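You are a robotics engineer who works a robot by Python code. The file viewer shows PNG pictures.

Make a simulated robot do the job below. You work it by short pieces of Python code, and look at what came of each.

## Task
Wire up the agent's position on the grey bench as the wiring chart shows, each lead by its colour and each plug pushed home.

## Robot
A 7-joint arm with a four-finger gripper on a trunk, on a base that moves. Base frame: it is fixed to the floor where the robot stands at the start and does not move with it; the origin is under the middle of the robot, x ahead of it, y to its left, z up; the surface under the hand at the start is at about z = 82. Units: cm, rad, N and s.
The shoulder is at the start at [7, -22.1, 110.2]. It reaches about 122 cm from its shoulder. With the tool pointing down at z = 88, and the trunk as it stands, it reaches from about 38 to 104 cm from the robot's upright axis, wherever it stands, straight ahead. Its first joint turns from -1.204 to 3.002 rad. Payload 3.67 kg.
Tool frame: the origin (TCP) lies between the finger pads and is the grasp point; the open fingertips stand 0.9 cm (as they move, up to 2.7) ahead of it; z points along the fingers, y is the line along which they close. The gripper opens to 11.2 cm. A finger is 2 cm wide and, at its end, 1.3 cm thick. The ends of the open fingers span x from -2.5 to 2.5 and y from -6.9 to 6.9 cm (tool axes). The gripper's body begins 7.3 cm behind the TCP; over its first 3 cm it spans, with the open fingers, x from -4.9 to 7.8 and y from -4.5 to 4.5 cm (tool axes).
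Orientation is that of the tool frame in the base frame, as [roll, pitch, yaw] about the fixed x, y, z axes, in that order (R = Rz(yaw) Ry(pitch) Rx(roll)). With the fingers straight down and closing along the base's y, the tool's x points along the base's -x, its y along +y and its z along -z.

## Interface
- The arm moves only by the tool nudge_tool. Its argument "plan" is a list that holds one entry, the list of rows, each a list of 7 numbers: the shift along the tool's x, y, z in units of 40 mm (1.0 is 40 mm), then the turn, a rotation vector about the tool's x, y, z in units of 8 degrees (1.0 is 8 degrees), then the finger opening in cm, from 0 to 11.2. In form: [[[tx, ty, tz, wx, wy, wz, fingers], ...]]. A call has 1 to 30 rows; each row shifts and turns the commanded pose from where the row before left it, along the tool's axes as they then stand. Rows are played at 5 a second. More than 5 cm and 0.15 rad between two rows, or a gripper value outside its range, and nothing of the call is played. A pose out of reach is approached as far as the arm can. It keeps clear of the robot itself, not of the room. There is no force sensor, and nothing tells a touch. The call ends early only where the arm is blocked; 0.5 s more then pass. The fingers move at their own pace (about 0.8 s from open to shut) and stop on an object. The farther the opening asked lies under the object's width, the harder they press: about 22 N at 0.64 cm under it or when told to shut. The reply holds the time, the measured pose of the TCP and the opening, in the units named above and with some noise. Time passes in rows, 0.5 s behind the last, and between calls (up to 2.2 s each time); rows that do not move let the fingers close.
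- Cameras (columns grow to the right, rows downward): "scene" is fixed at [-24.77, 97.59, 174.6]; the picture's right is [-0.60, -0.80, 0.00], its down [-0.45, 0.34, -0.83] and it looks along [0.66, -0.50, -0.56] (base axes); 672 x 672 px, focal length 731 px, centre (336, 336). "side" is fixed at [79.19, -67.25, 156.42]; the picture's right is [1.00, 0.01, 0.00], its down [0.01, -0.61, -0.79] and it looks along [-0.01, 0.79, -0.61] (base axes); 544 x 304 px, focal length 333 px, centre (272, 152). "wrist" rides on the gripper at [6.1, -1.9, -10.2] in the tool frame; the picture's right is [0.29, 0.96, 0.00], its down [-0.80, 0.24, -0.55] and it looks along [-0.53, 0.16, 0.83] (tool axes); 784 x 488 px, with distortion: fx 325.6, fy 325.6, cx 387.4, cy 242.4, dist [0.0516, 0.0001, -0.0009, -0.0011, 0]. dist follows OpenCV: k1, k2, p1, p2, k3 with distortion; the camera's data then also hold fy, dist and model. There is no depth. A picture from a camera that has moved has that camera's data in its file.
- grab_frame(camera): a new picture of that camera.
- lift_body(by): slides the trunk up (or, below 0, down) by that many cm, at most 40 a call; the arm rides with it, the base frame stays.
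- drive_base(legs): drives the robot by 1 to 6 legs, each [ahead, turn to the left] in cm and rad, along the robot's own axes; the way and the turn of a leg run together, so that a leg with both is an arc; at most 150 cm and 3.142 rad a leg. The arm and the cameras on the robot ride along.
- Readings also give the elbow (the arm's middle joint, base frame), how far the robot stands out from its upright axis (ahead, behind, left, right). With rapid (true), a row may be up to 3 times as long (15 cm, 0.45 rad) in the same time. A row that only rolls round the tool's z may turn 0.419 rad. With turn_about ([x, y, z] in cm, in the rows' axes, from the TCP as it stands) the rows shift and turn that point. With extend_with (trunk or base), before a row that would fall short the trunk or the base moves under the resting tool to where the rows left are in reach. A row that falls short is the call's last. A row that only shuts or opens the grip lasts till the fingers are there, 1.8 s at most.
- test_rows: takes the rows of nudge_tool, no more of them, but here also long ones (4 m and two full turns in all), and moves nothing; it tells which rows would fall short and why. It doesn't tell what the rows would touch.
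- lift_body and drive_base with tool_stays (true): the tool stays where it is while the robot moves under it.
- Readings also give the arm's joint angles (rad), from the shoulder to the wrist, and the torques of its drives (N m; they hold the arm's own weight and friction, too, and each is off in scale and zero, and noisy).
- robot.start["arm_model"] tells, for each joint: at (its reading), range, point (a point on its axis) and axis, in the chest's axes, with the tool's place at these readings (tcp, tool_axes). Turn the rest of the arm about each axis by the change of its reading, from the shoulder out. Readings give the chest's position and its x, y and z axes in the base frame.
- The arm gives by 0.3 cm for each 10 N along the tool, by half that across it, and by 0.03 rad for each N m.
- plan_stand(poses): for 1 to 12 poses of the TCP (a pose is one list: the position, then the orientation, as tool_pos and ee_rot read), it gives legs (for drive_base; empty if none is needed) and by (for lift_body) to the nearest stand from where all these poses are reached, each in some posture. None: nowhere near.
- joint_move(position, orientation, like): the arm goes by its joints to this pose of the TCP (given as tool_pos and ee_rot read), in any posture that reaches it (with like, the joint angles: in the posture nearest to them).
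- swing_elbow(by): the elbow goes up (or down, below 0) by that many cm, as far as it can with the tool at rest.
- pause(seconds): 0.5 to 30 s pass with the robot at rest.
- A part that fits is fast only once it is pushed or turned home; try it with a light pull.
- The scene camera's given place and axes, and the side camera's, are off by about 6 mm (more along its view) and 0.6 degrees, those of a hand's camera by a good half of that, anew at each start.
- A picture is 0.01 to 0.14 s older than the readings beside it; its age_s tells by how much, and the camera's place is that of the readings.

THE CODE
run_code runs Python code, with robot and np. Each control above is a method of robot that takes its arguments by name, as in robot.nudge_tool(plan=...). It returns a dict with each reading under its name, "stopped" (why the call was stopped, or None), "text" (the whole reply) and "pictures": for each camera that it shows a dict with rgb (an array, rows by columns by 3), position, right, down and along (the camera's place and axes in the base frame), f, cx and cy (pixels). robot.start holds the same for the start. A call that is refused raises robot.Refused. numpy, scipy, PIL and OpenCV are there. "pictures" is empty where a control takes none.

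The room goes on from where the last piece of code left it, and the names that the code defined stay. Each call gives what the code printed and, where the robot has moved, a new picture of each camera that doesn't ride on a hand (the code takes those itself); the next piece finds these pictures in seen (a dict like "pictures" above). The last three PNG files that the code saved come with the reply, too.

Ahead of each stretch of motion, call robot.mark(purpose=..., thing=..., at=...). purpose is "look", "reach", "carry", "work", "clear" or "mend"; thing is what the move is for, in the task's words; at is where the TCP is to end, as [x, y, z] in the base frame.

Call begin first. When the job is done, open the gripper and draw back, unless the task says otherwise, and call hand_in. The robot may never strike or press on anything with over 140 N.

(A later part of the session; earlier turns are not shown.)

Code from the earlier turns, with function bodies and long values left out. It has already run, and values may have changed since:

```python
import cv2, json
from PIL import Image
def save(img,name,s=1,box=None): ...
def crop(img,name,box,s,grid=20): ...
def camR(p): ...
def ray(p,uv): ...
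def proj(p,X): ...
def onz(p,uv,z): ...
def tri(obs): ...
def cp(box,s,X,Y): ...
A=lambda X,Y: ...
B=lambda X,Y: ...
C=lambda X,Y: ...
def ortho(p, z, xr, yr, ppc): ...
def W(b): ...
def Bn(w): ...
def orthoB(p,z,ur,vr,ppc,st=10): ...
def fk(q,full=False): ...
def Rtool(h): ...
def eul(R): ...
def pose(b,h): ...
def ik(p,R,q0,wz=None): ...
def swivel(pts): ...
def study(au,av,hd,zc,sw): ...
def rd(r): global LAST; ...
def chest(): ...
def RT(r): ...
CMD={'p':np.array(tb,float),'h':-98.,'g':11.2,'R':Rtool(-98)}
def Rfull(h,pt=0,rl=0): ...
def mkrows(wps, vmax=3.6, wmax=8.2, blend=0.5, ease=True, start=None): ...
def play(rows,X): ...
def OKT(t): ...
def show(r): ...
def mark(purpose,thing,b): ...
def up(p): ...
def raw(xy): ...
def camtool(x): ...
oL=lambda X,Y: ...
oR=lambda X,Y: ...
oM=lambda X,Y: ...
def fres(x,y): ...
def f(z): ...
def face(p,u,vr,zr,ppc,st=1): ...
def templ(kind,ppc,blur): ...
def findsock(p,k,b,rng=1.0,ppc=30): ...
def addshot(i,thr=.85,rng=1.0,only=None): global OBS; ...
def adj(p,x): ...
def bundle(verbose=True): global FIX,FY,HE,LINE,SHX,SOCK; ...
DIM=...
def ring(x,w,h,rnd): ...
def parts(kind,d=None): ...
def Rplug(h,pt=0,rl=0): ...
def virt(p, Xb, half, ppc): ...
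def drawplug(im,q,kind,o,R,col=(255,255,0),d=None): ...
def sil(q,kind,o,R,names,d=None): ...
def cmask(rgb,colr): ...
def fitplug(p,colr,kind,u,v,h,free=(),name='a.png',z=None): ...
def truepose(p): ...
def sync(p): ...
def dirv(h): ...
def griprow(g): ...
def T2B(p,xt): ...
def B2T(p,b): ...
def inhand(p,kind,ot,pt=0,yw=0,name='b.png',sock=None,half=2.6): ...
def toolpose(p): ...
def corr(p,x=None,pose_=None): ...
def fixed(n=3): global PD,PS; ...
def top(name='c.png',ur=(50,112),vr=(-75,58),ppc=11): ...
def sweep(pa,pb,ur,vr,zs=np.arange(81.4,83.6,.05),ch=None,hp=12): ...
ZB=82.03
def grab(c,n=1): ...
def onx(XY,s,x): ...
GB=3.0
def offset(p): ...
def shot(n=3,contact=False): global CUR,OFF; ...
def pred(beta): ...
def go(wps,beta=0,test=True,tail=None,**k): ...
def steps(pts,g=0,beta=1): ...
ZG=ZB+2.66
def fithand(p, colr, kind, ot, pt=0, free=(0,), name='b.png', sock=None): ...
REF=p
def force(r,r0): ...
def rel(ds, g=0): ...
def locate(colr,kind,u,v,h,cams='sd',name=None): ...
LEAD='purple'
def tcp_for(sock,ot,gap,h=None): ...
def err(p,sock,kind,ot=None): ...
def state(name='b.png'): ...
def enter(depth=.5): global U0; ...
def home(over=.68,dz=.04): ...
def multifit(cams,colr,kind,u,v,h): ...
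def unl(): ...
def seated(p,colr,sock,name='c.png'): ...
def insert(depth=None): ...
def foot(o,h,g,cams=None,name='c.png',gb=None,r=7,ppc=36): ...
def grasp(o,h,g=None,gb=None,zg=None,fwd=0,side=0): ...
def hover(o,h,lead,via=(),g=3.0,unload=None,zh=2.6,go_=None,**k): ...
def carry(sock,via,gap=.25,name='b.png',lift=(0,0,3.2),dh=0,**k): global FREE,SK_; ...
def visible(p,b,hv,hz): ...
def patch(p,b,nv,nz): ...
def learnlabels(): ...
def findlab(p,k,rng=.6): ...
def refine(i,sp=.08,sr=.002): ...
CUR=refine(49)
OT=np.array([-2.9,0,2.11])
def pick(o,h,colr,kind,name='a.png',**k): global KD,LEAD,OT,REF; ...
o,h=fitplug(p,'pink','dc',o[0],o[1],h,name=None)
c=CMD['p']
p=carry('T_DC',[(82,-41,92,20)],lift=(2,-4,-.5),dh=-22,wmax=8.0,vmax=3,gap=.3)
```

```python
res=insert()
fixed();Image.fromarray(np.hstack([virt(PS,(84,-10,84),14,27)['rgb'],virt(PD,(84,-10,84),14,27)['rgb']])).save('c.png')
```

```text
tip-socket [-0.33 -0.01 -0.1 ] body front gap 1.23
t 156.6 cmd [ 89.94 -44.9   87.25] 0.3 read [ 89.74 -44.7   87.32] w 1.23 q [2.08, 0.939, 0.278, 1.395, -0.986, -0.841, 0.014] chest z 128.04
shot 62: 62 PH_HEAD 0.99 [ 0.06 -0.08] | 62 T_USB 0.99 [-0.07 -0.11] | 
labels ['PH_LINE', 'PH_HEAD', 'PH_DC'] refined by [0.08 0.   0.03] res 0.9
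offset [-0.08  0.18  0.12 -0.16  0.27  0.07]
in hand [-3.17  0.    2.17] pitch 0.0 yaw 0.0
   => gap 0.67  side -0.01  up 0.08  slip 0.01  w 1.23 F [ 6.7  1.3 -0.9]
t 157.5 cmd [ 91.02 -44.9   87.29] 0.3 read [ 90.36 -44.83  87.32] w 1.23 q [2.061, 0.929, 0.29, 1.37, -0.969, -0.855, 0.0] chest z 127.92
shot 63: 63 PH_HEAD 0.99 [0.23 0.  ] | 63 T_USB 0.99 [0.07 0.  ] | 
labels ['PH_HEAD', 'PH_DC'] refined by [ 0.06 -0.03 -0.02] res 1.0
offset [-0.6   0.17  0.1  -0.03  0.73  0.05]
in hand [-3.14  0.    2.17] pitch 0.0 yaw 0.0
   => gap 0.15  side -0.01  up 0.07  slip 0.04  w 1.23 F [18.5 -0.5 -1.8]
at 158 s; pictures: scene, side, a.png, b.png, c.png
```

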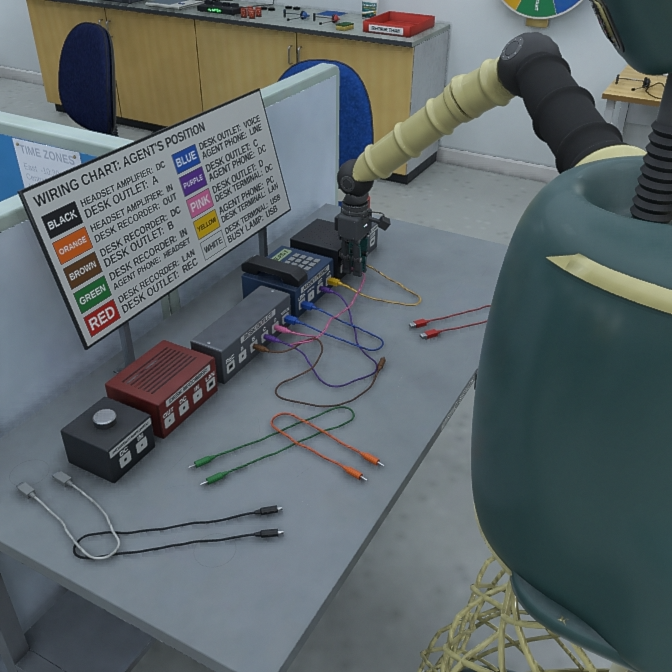

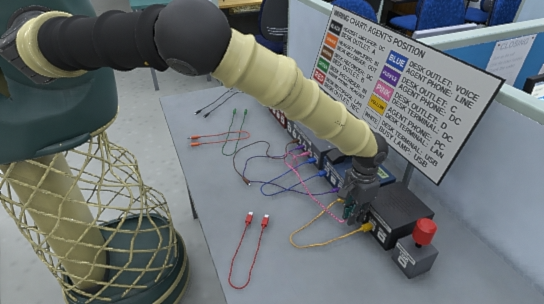

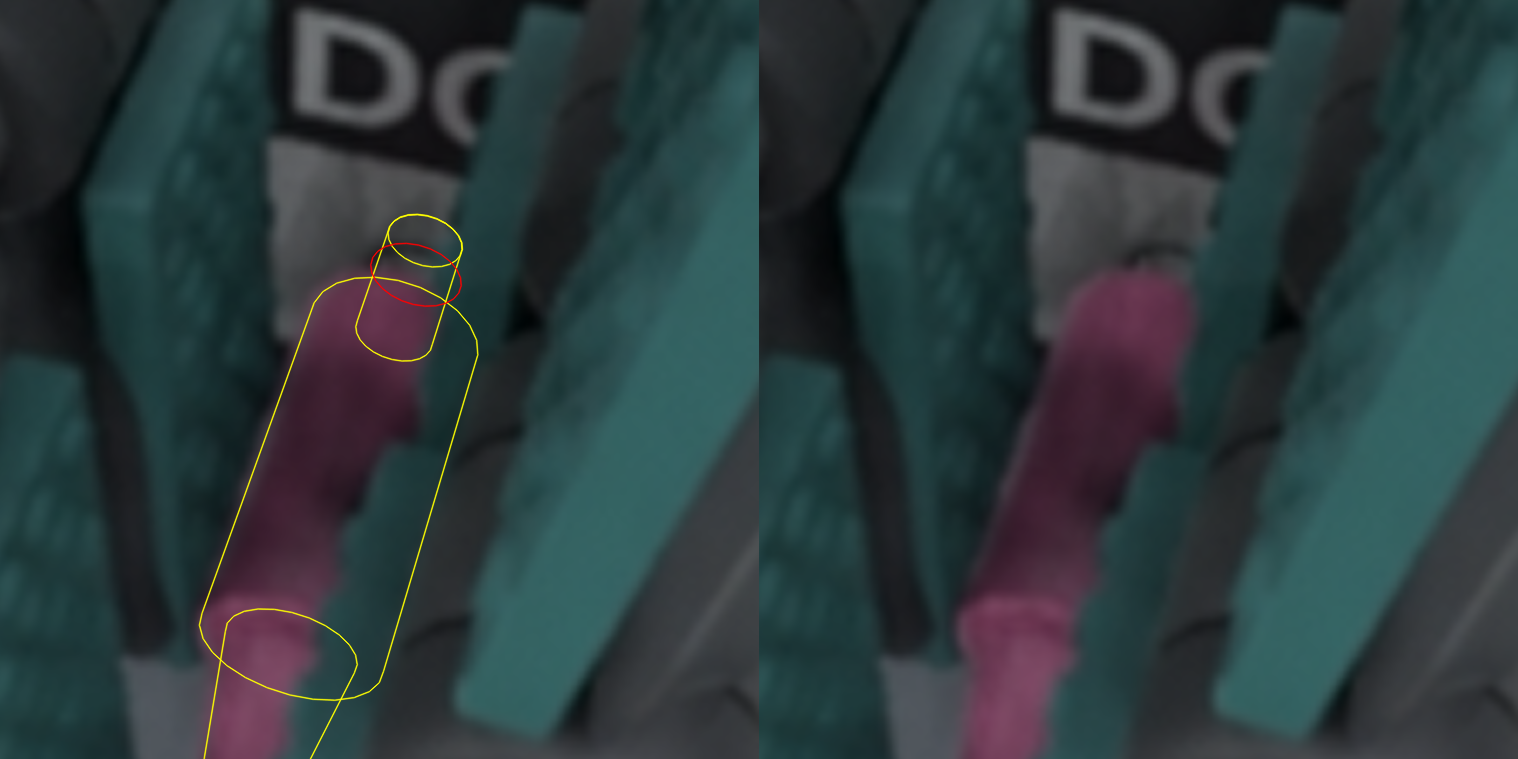

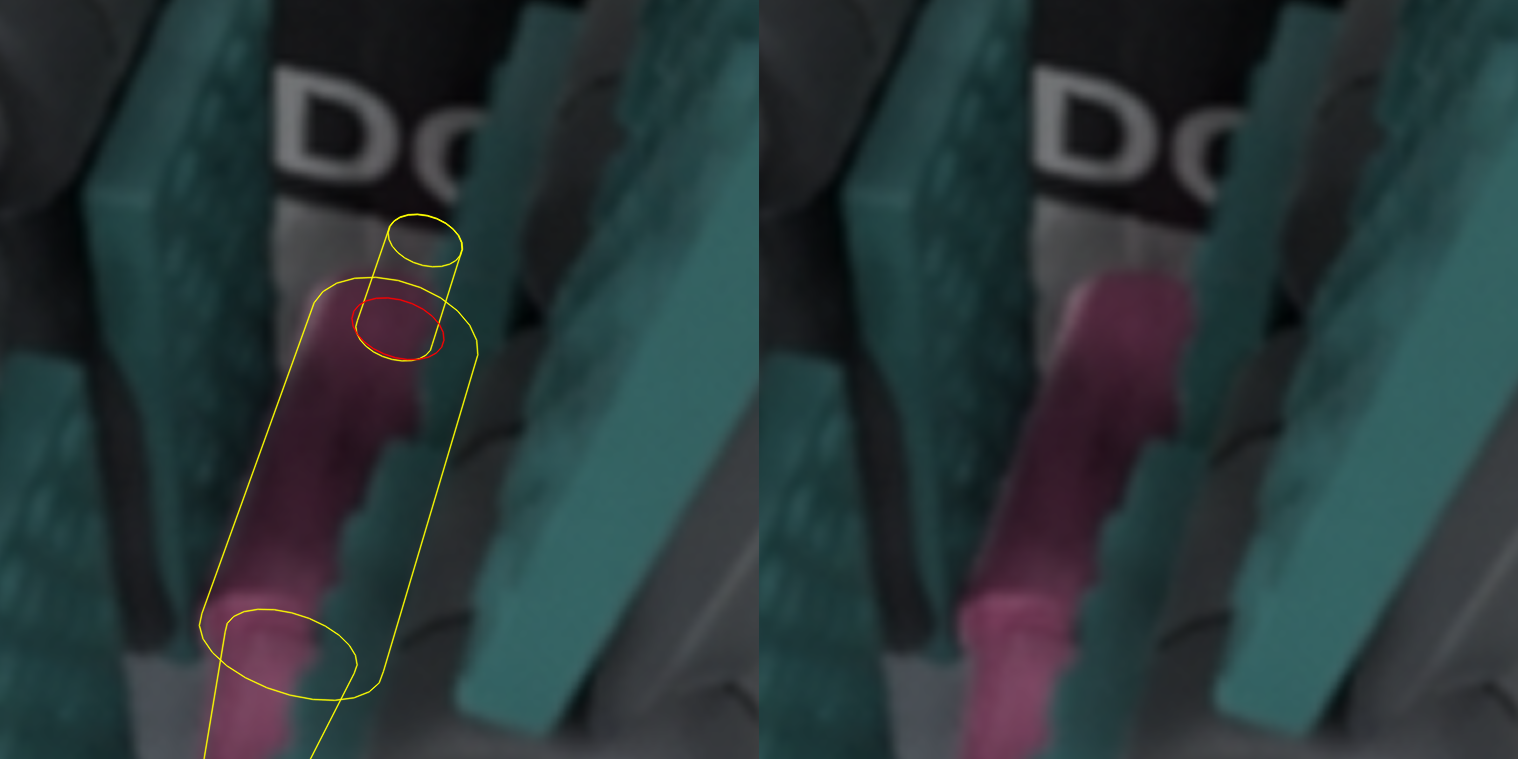

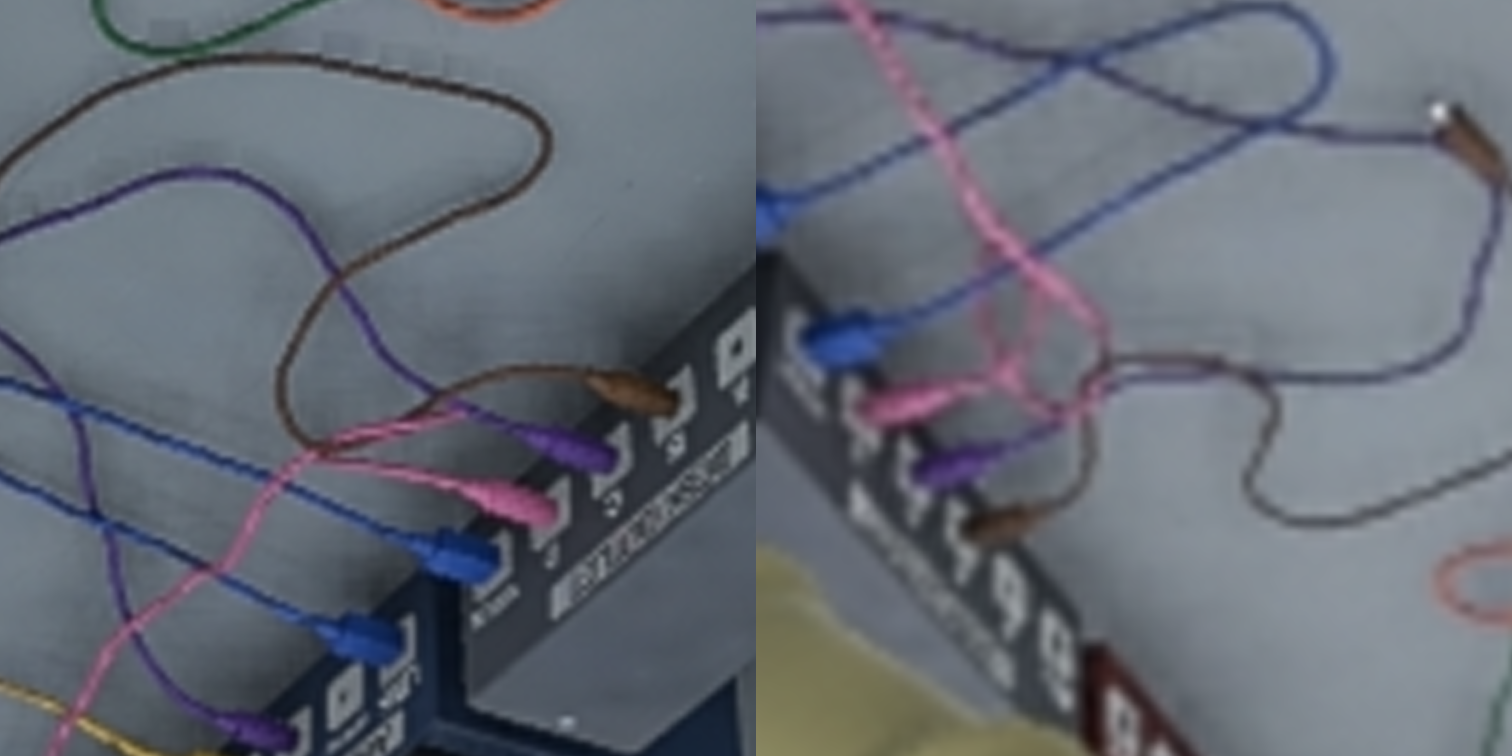

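```python
import inspect
print(CMD)
top()
```

```text
{'p': array([ 91.02301342, -44.89834559,  87.29478292]), 'h': np.float64(0.3376354734806131), 'g': np.float64(0.0), 'R': array([[-2.76705173e-01,  9.60954862e-01,  1.17683030e-16],
       [ 9.60954862e-01,  2.76705173e-01,  3.38866104e-17],
       [-1.23259516e-32,  1.22464680e-16, -1.00000000e+00]]), 'pt': np.float64(0.0), 'rl': np.float64(0.0)}
at 158 s; pictures: c.png
```

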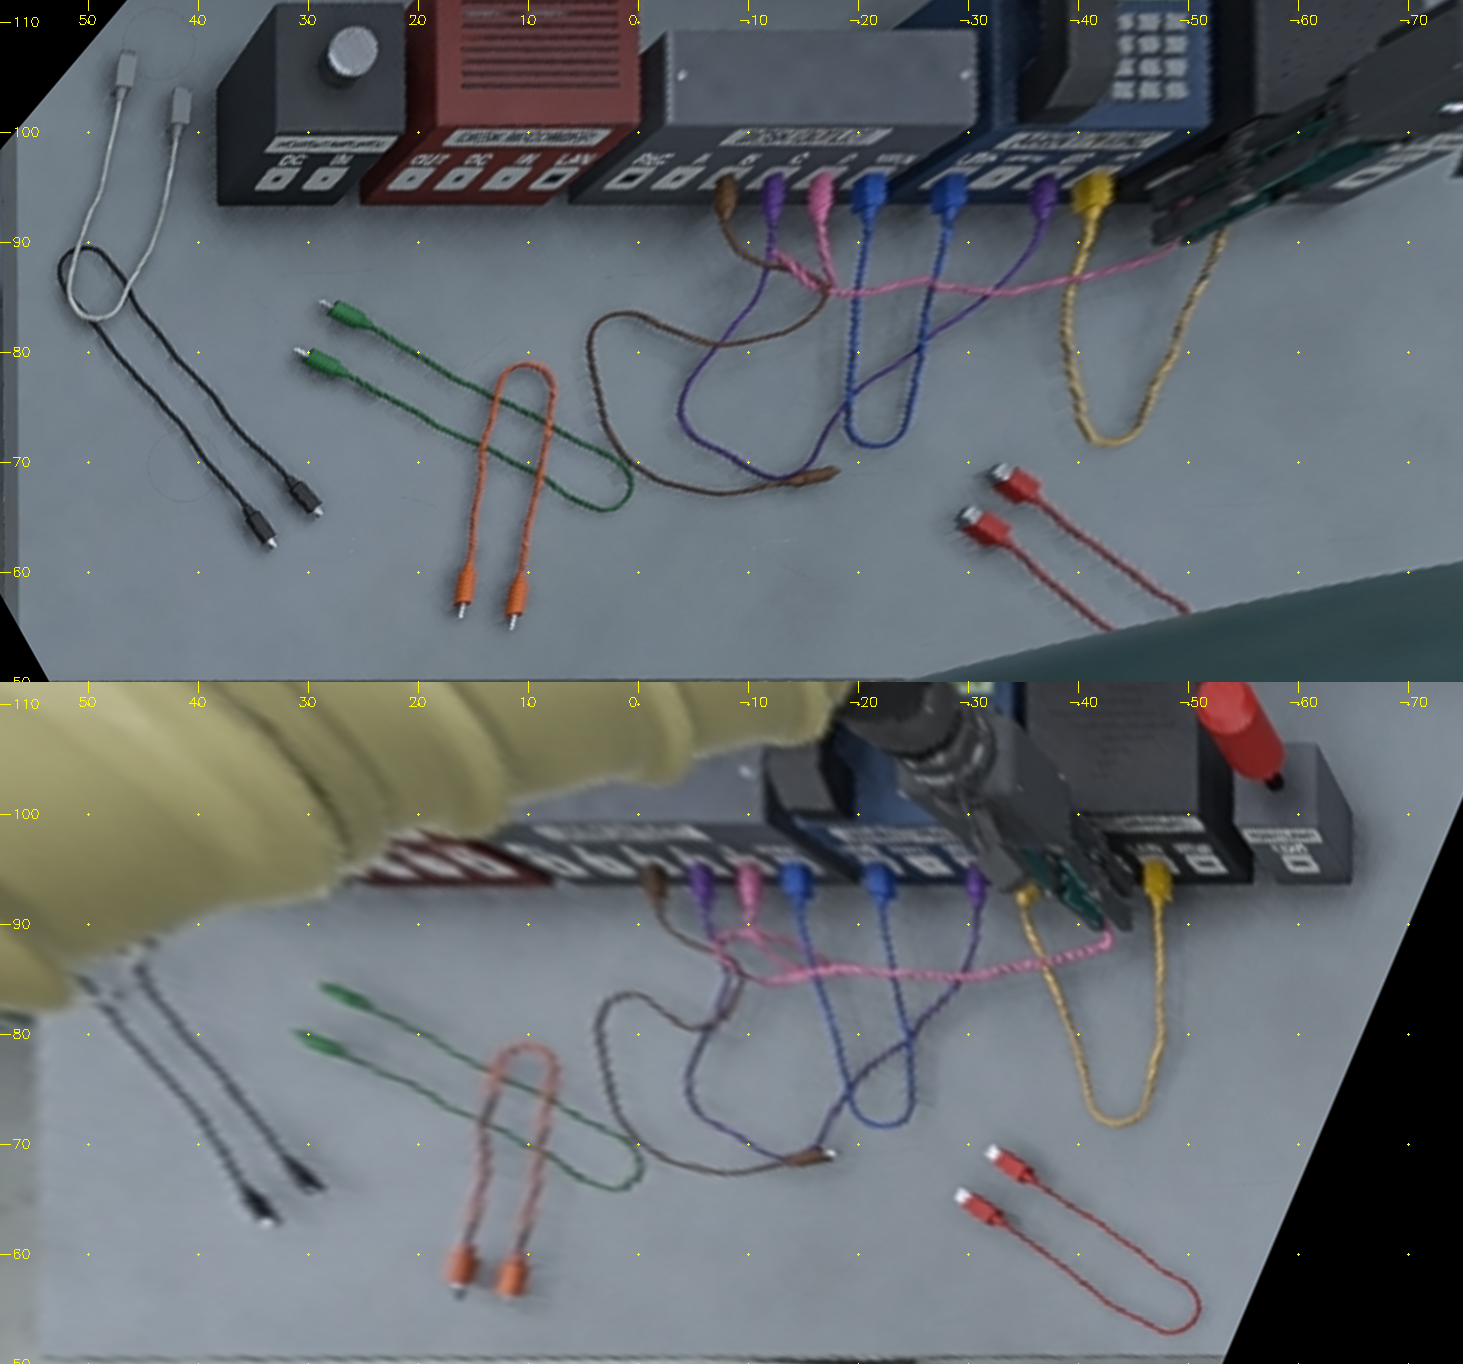

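```python
o,h=locate('brown','dc',69,-17,-80)
foot(o,h,2.4,cams=[PS,PD],r=6,ppc=50)
```

```text
brown front [ 68.91 -16.85  82.63] h -75.9 fill 0.74 {}
brown front [ 68.48 -17.22  82.63] h -95.1 fill 0.43 {}
at 158 s; pictures: c.png
```

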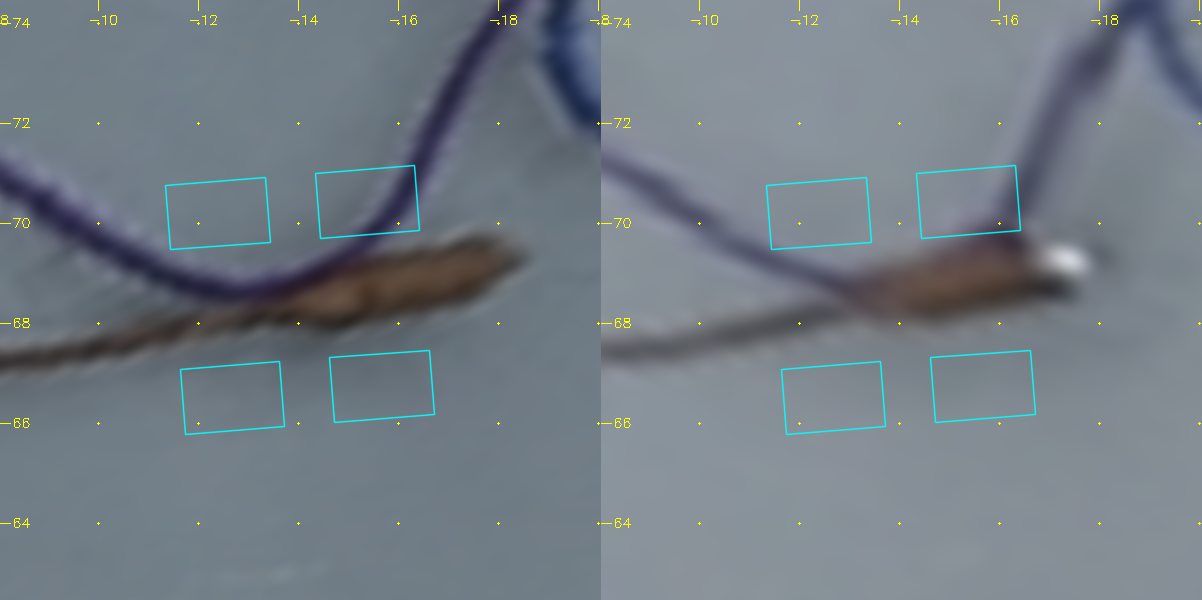

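```python
o=np.array([68.9,-16.9,82.63]);h=-78
p=hover(o,h,'brown plug',via=[(84,-39,92,-15,2.5)],unload=unl(),g=2.4,wmax=8.4)
o,h=fitplug(p,'brown','dc',o[0],o[1],h)
fixed(2);foot(o,h,2.2,cams=[CUR],r=6,ppc=60)
save(up(p),'b.png') if False else Image.fromarray(cv2.resize(p['rgb'],None,fx=1.6,fy=1.6,interpolation=cv2.INTER_CUBIC)).save('b.png')
```

```text
t 158.7 cmd [ 90.26 -44.9   87.29] 0.3 read [ 90.23 -44.85  87.42] w 2.33 q [2.059, 0.946, 0.305, 1.379, -0.991, -0.852, 0.01] chest z 128.31
t 162.0 cmd [ 68.08 -14.13  87.17] -77.9 read [ 68.17 -13.72  87.28] w 2.45 q [2.253, 0.197, -0.188, 2.255, -0.883, 0.03, 1.963] chest z 128.27
shot 64: 
labels ['OUT_VOICE'] refined by [0.02 0.02 0.03] res 0.1
offset [ 0.08  0.51  0.13  0.07  0.02 -0.07]
brown front [ 68.94 -16.98  82.63] h -77.8 fill 0.93 {}
at 162 s; pictures: scene, side, a.png, c.png, b.png
```

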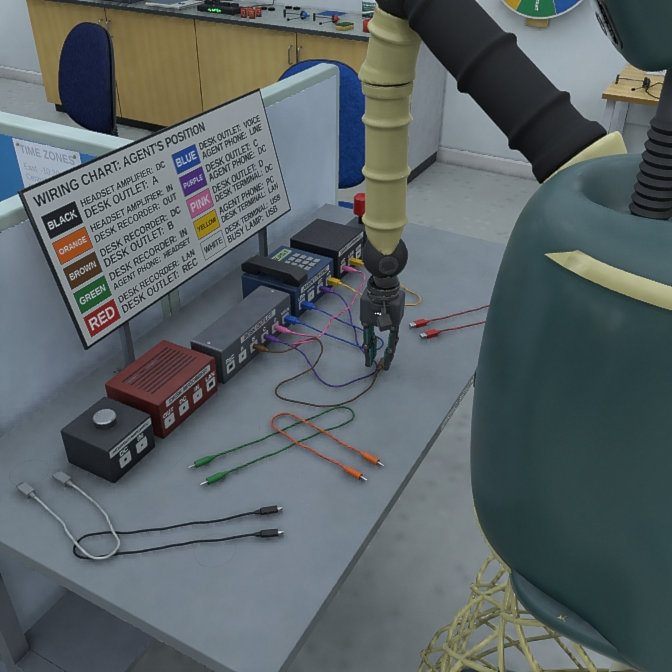

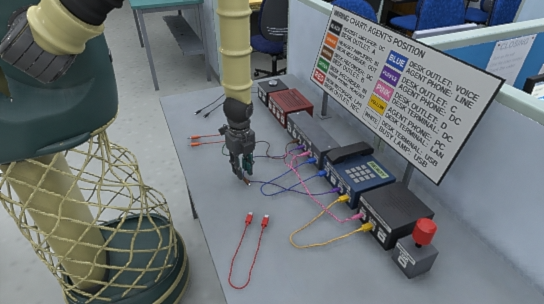

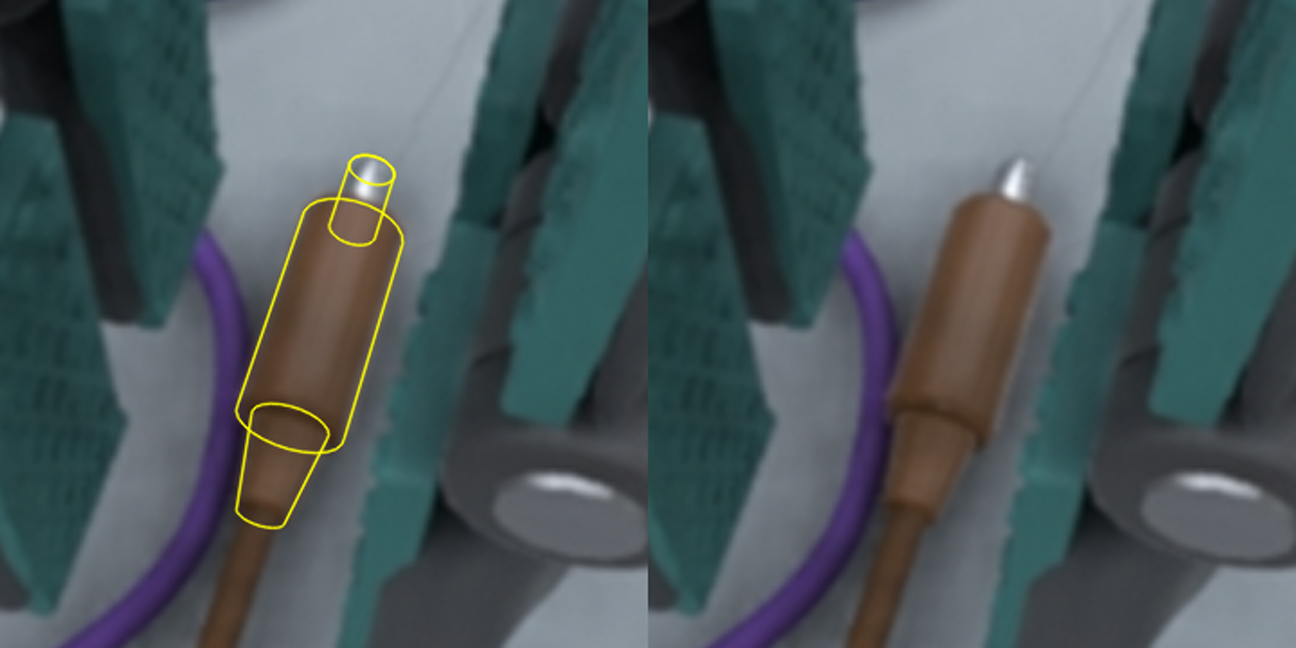

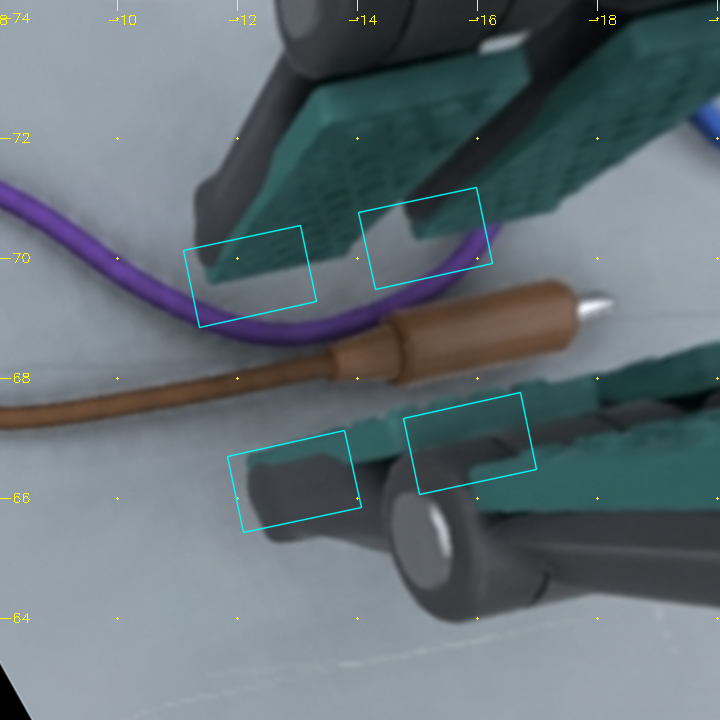

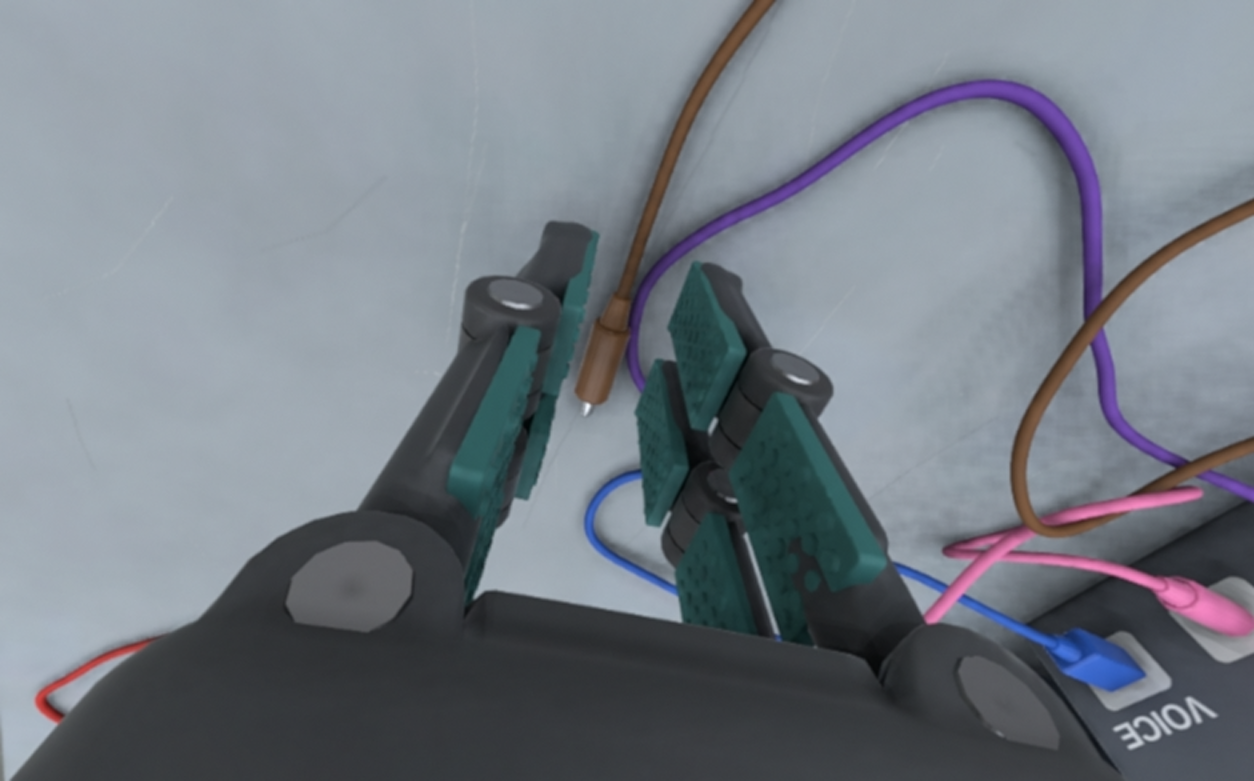

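```python
t=o-GB*dirv(h);n_=dirv(h+90);t2=t-2.5*n_
mark('reach','brown plug (raked clear of the purple lead)',(t2[0],t2[1],ZG))
go([(t[0],t[1],85.27,h,2.0),(t2[0],t2[1],85.25,h,2.0)],beta=.8,vmax=1.0,wmax=5,blend=.12)
p=shot()
o2,h2=fitplug(p,'brown','dc',*(o-2.1*n_)[:2],h)
foot(o-2.5*n_,h,2.0,cams=[CUR],r=6,ppc=60)
Image.fromarray(cv2.resize(p['rgb'],None,fx=1.6,fy=1.6,interpolation=cv2.INTER_CUBIC)).save('b.png')
print(truepose(p)[0], t2)
```

```text
t 163.7 cmd [ 65.76 -15.03  85.12] -77.9 read [ 66.01 -14.78  85.18] w 2.04 q [2.194, 0.164, -0.239, 2.271, -0.874, 0.131, 1.95] chest z 128.35
shot 65: 
no landmarks offset [ 0.35  0.34  0.06  0.04 -0.01 -0.05]
brown front [ 66.9  -17.84  82.63] h -84.3 fill 0.92 {}
[ 66.11082846 -14.68942188  85.18193167] [ 65.86286668 -14.57884972  82.63      ]
at 164 s; pictures: scene, side, a.png, c.png, b.png
```

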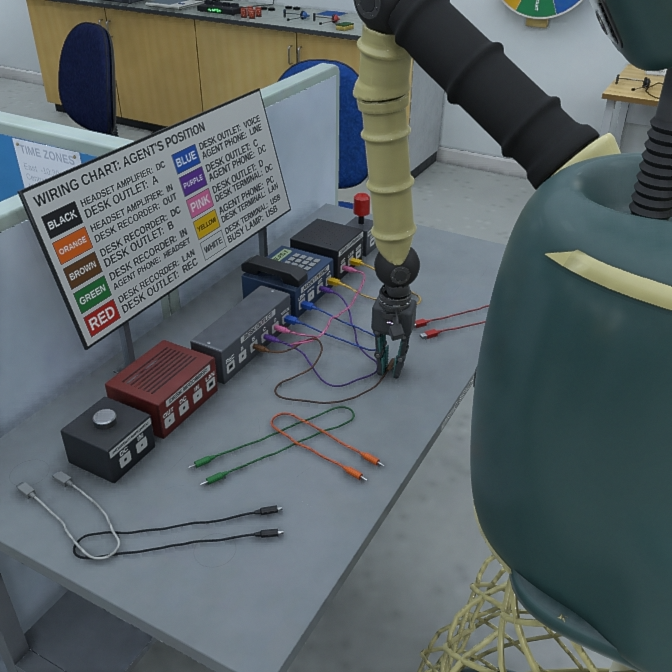

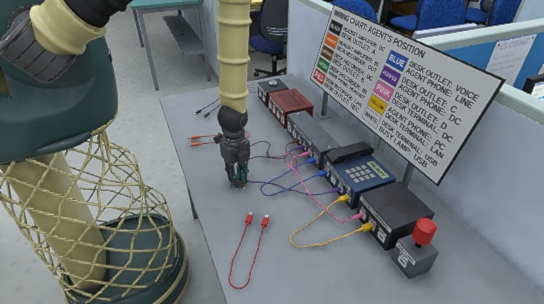

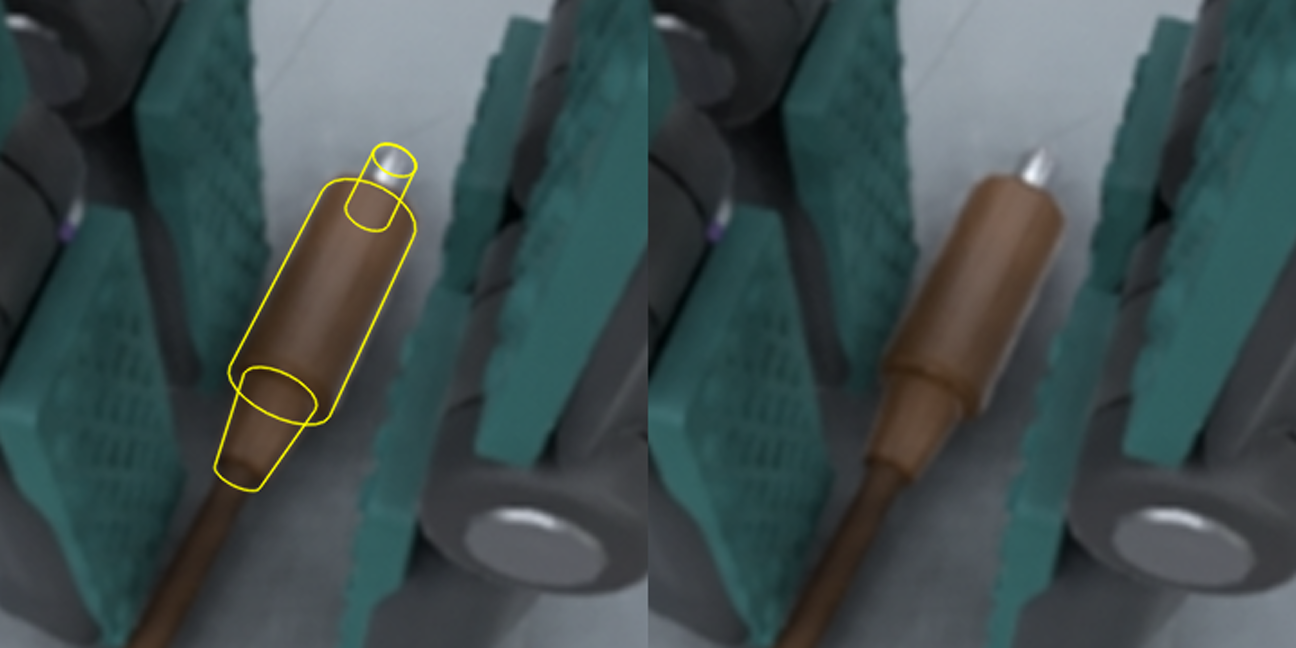

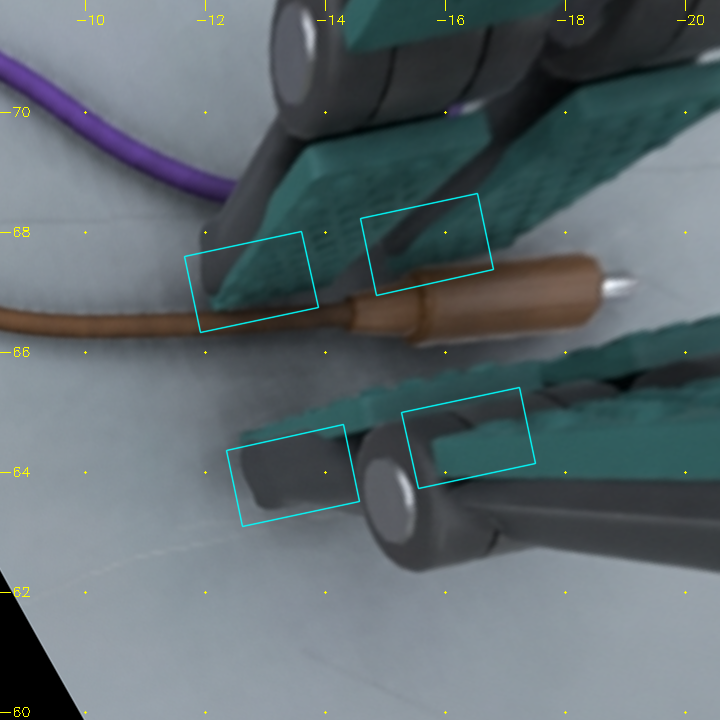

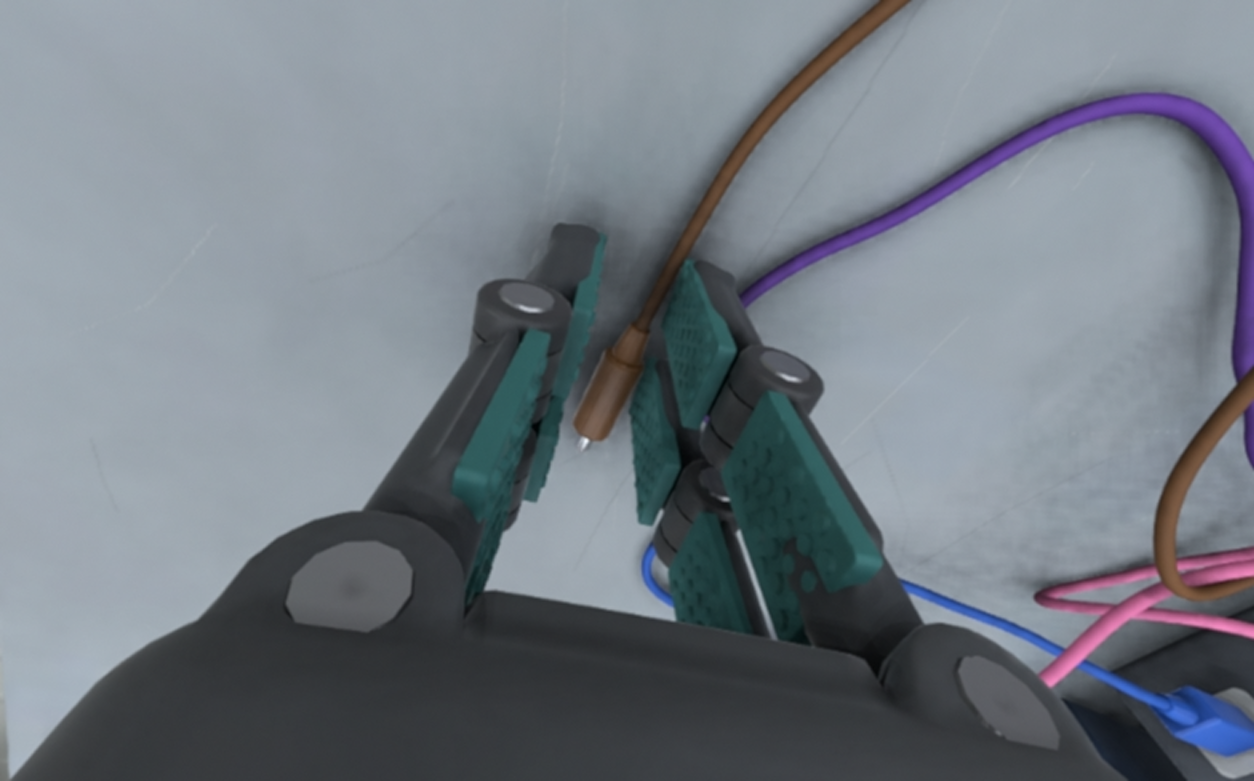

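```python
oo=o2-.42*dirv(h2+90)
p=pick(oo,-83.5,'brown','dc',g=1.9)
print(OT,LAST['gripper_width'])
Image.fromarray(cv2.resize(p['rgb'],None,fx=1.6,fy=1.6,interpolation=cv2.INTER_CUBIC)).save('b.png')
```

```text
t 165.6 cmd [ 65.85 -15.19  84.6 ] -83.5 read [ 65.99 -14.96  84.68] w 1.28 q [2.185, 0.178, -0.236, 2.264, -0.82, 0.126, 1.988] chest z 128.35
shot 66: 
no landmarks offset [ 0.24  0.27  0.14 -0.05 -0.03  0.11]
in hand [-3.36  0.    2.12] pitch 0.0 yaw 0.0
[-3.40526489  0.          2.11686974] 1.28
at 166 s; pictures: scene, side, a.png, b.png
```

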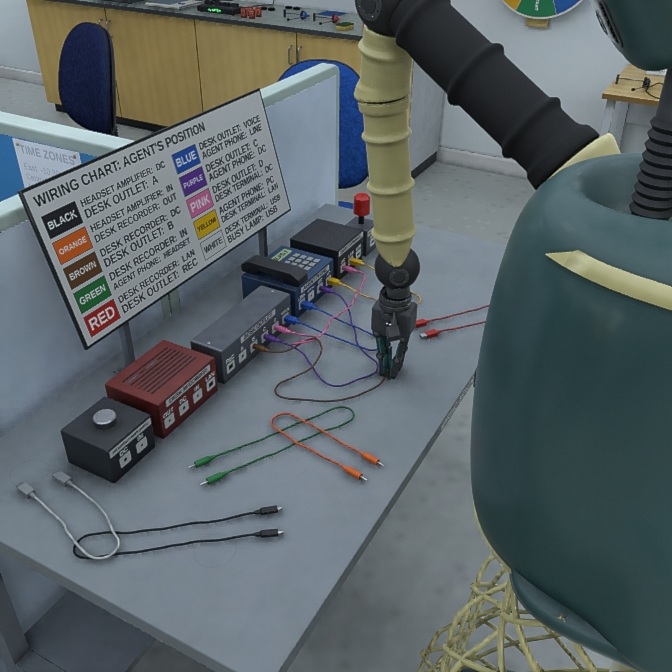

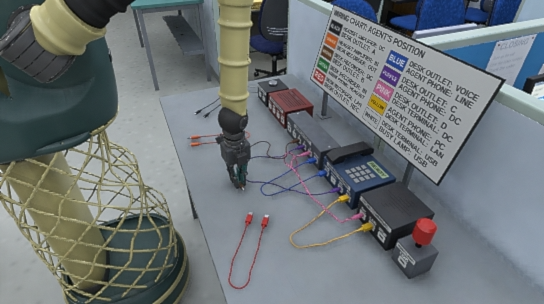

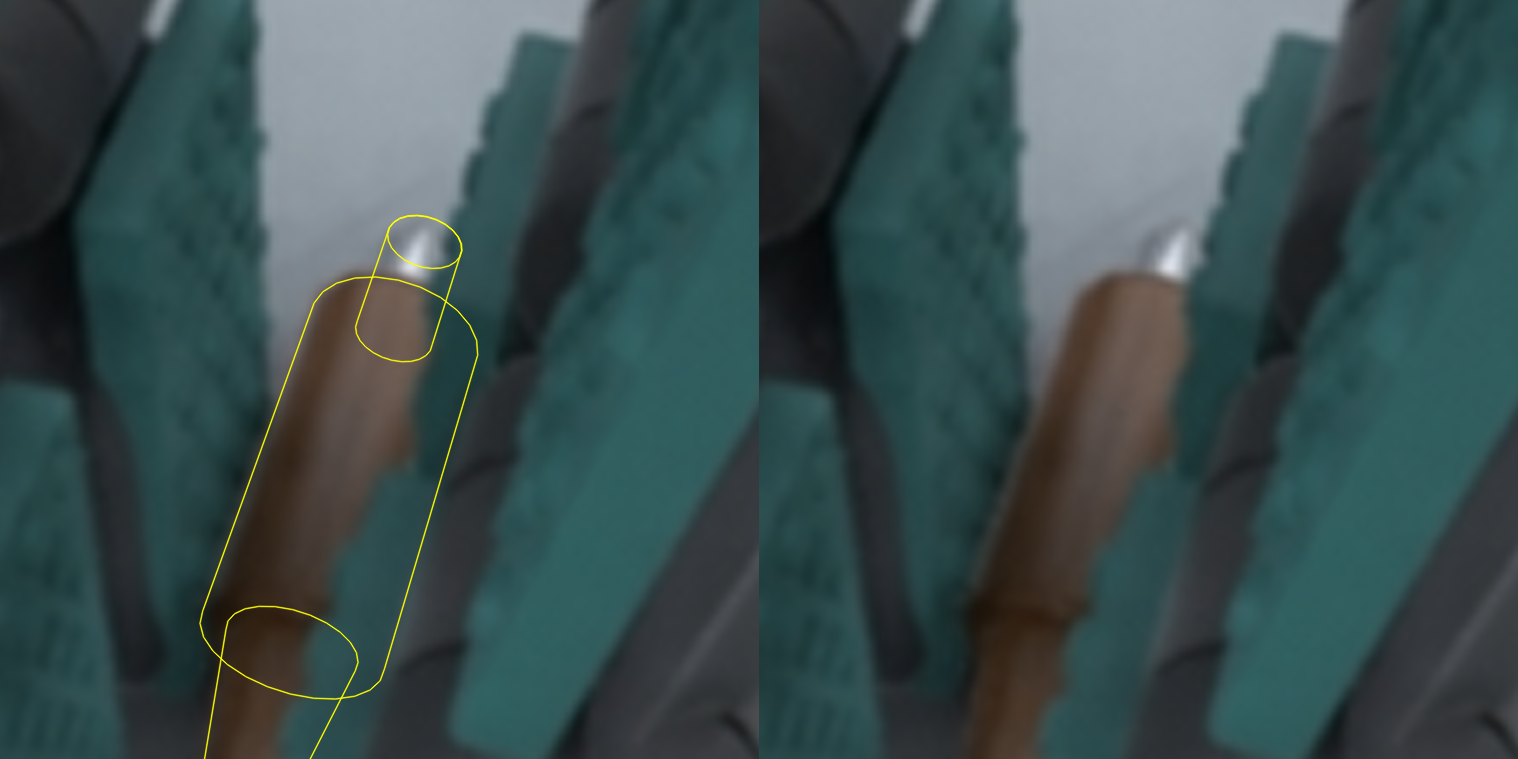

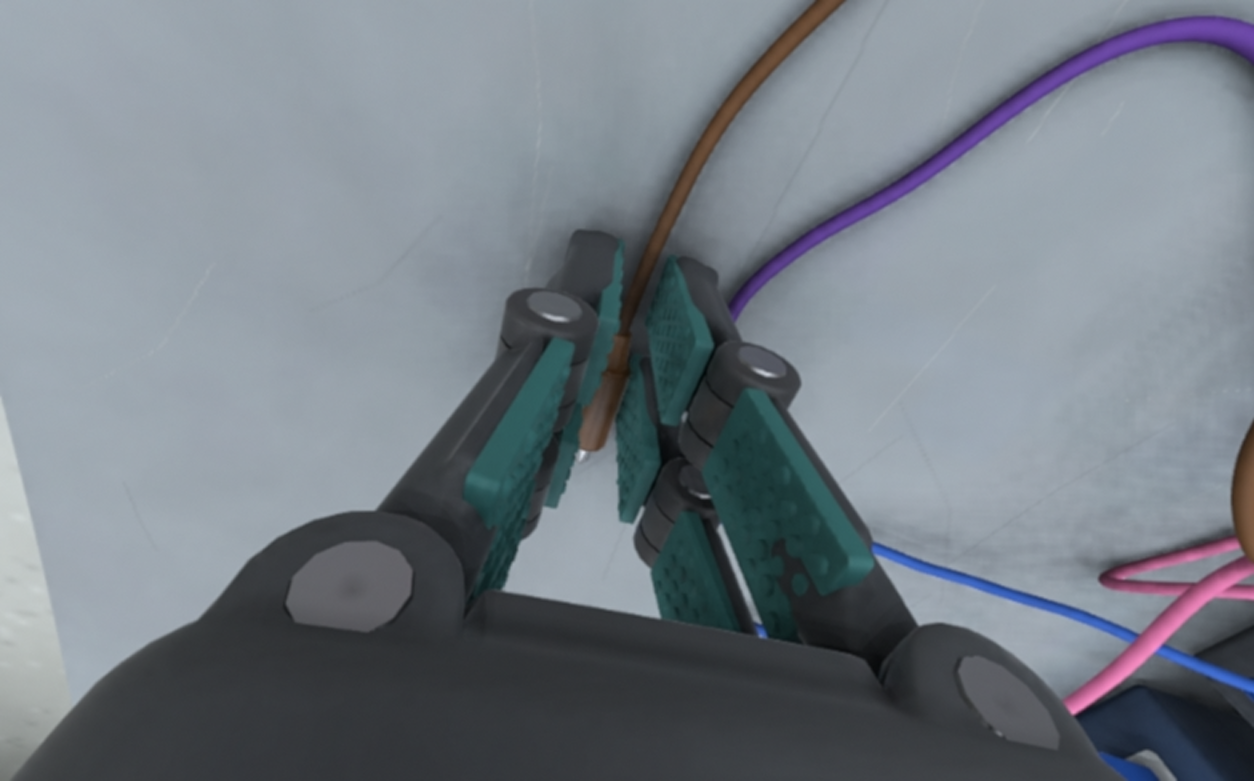

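```python
p=carry('REC_DC',[(71,-11,91.5,-40),(79,0,92,8),(84.5,15,89.5,5)],lift=(0,0,3.4),dh=4,gap=.3,wmax=8.2)
top()
```

```text
t 170.0 cmd [88.75 18.5  87.09] 0.3 read [88.92 18.79 87.24] w 1.23 q [2.005, 0.133, 0.536, 1.737, -1.059, -0.627, 1.086] chest z 128.19
shot 67: 67 AMP_DC 0.98 [ 0.15 -0.12] | 67 AMP_IN 0.98 [ 0.13 -0.11] | 67 REC_LAN 0.98 [ 0.03 -0.08] | 
labels ['REC_LAN'] refined by [0.08 0.02 0.04] res 0.3
offset [ 0.3   0.42  0.2  -0.14 -0.1  -0.07]
in hand [-3.4   0.    2.12] pitch 0.0 yaw 0.0
moved in hand 0.0
tip-socket [-0.19  0.21  0.07] body front gap 1.09
at 170 s; pictures: scene, side, b.png, c.png
```

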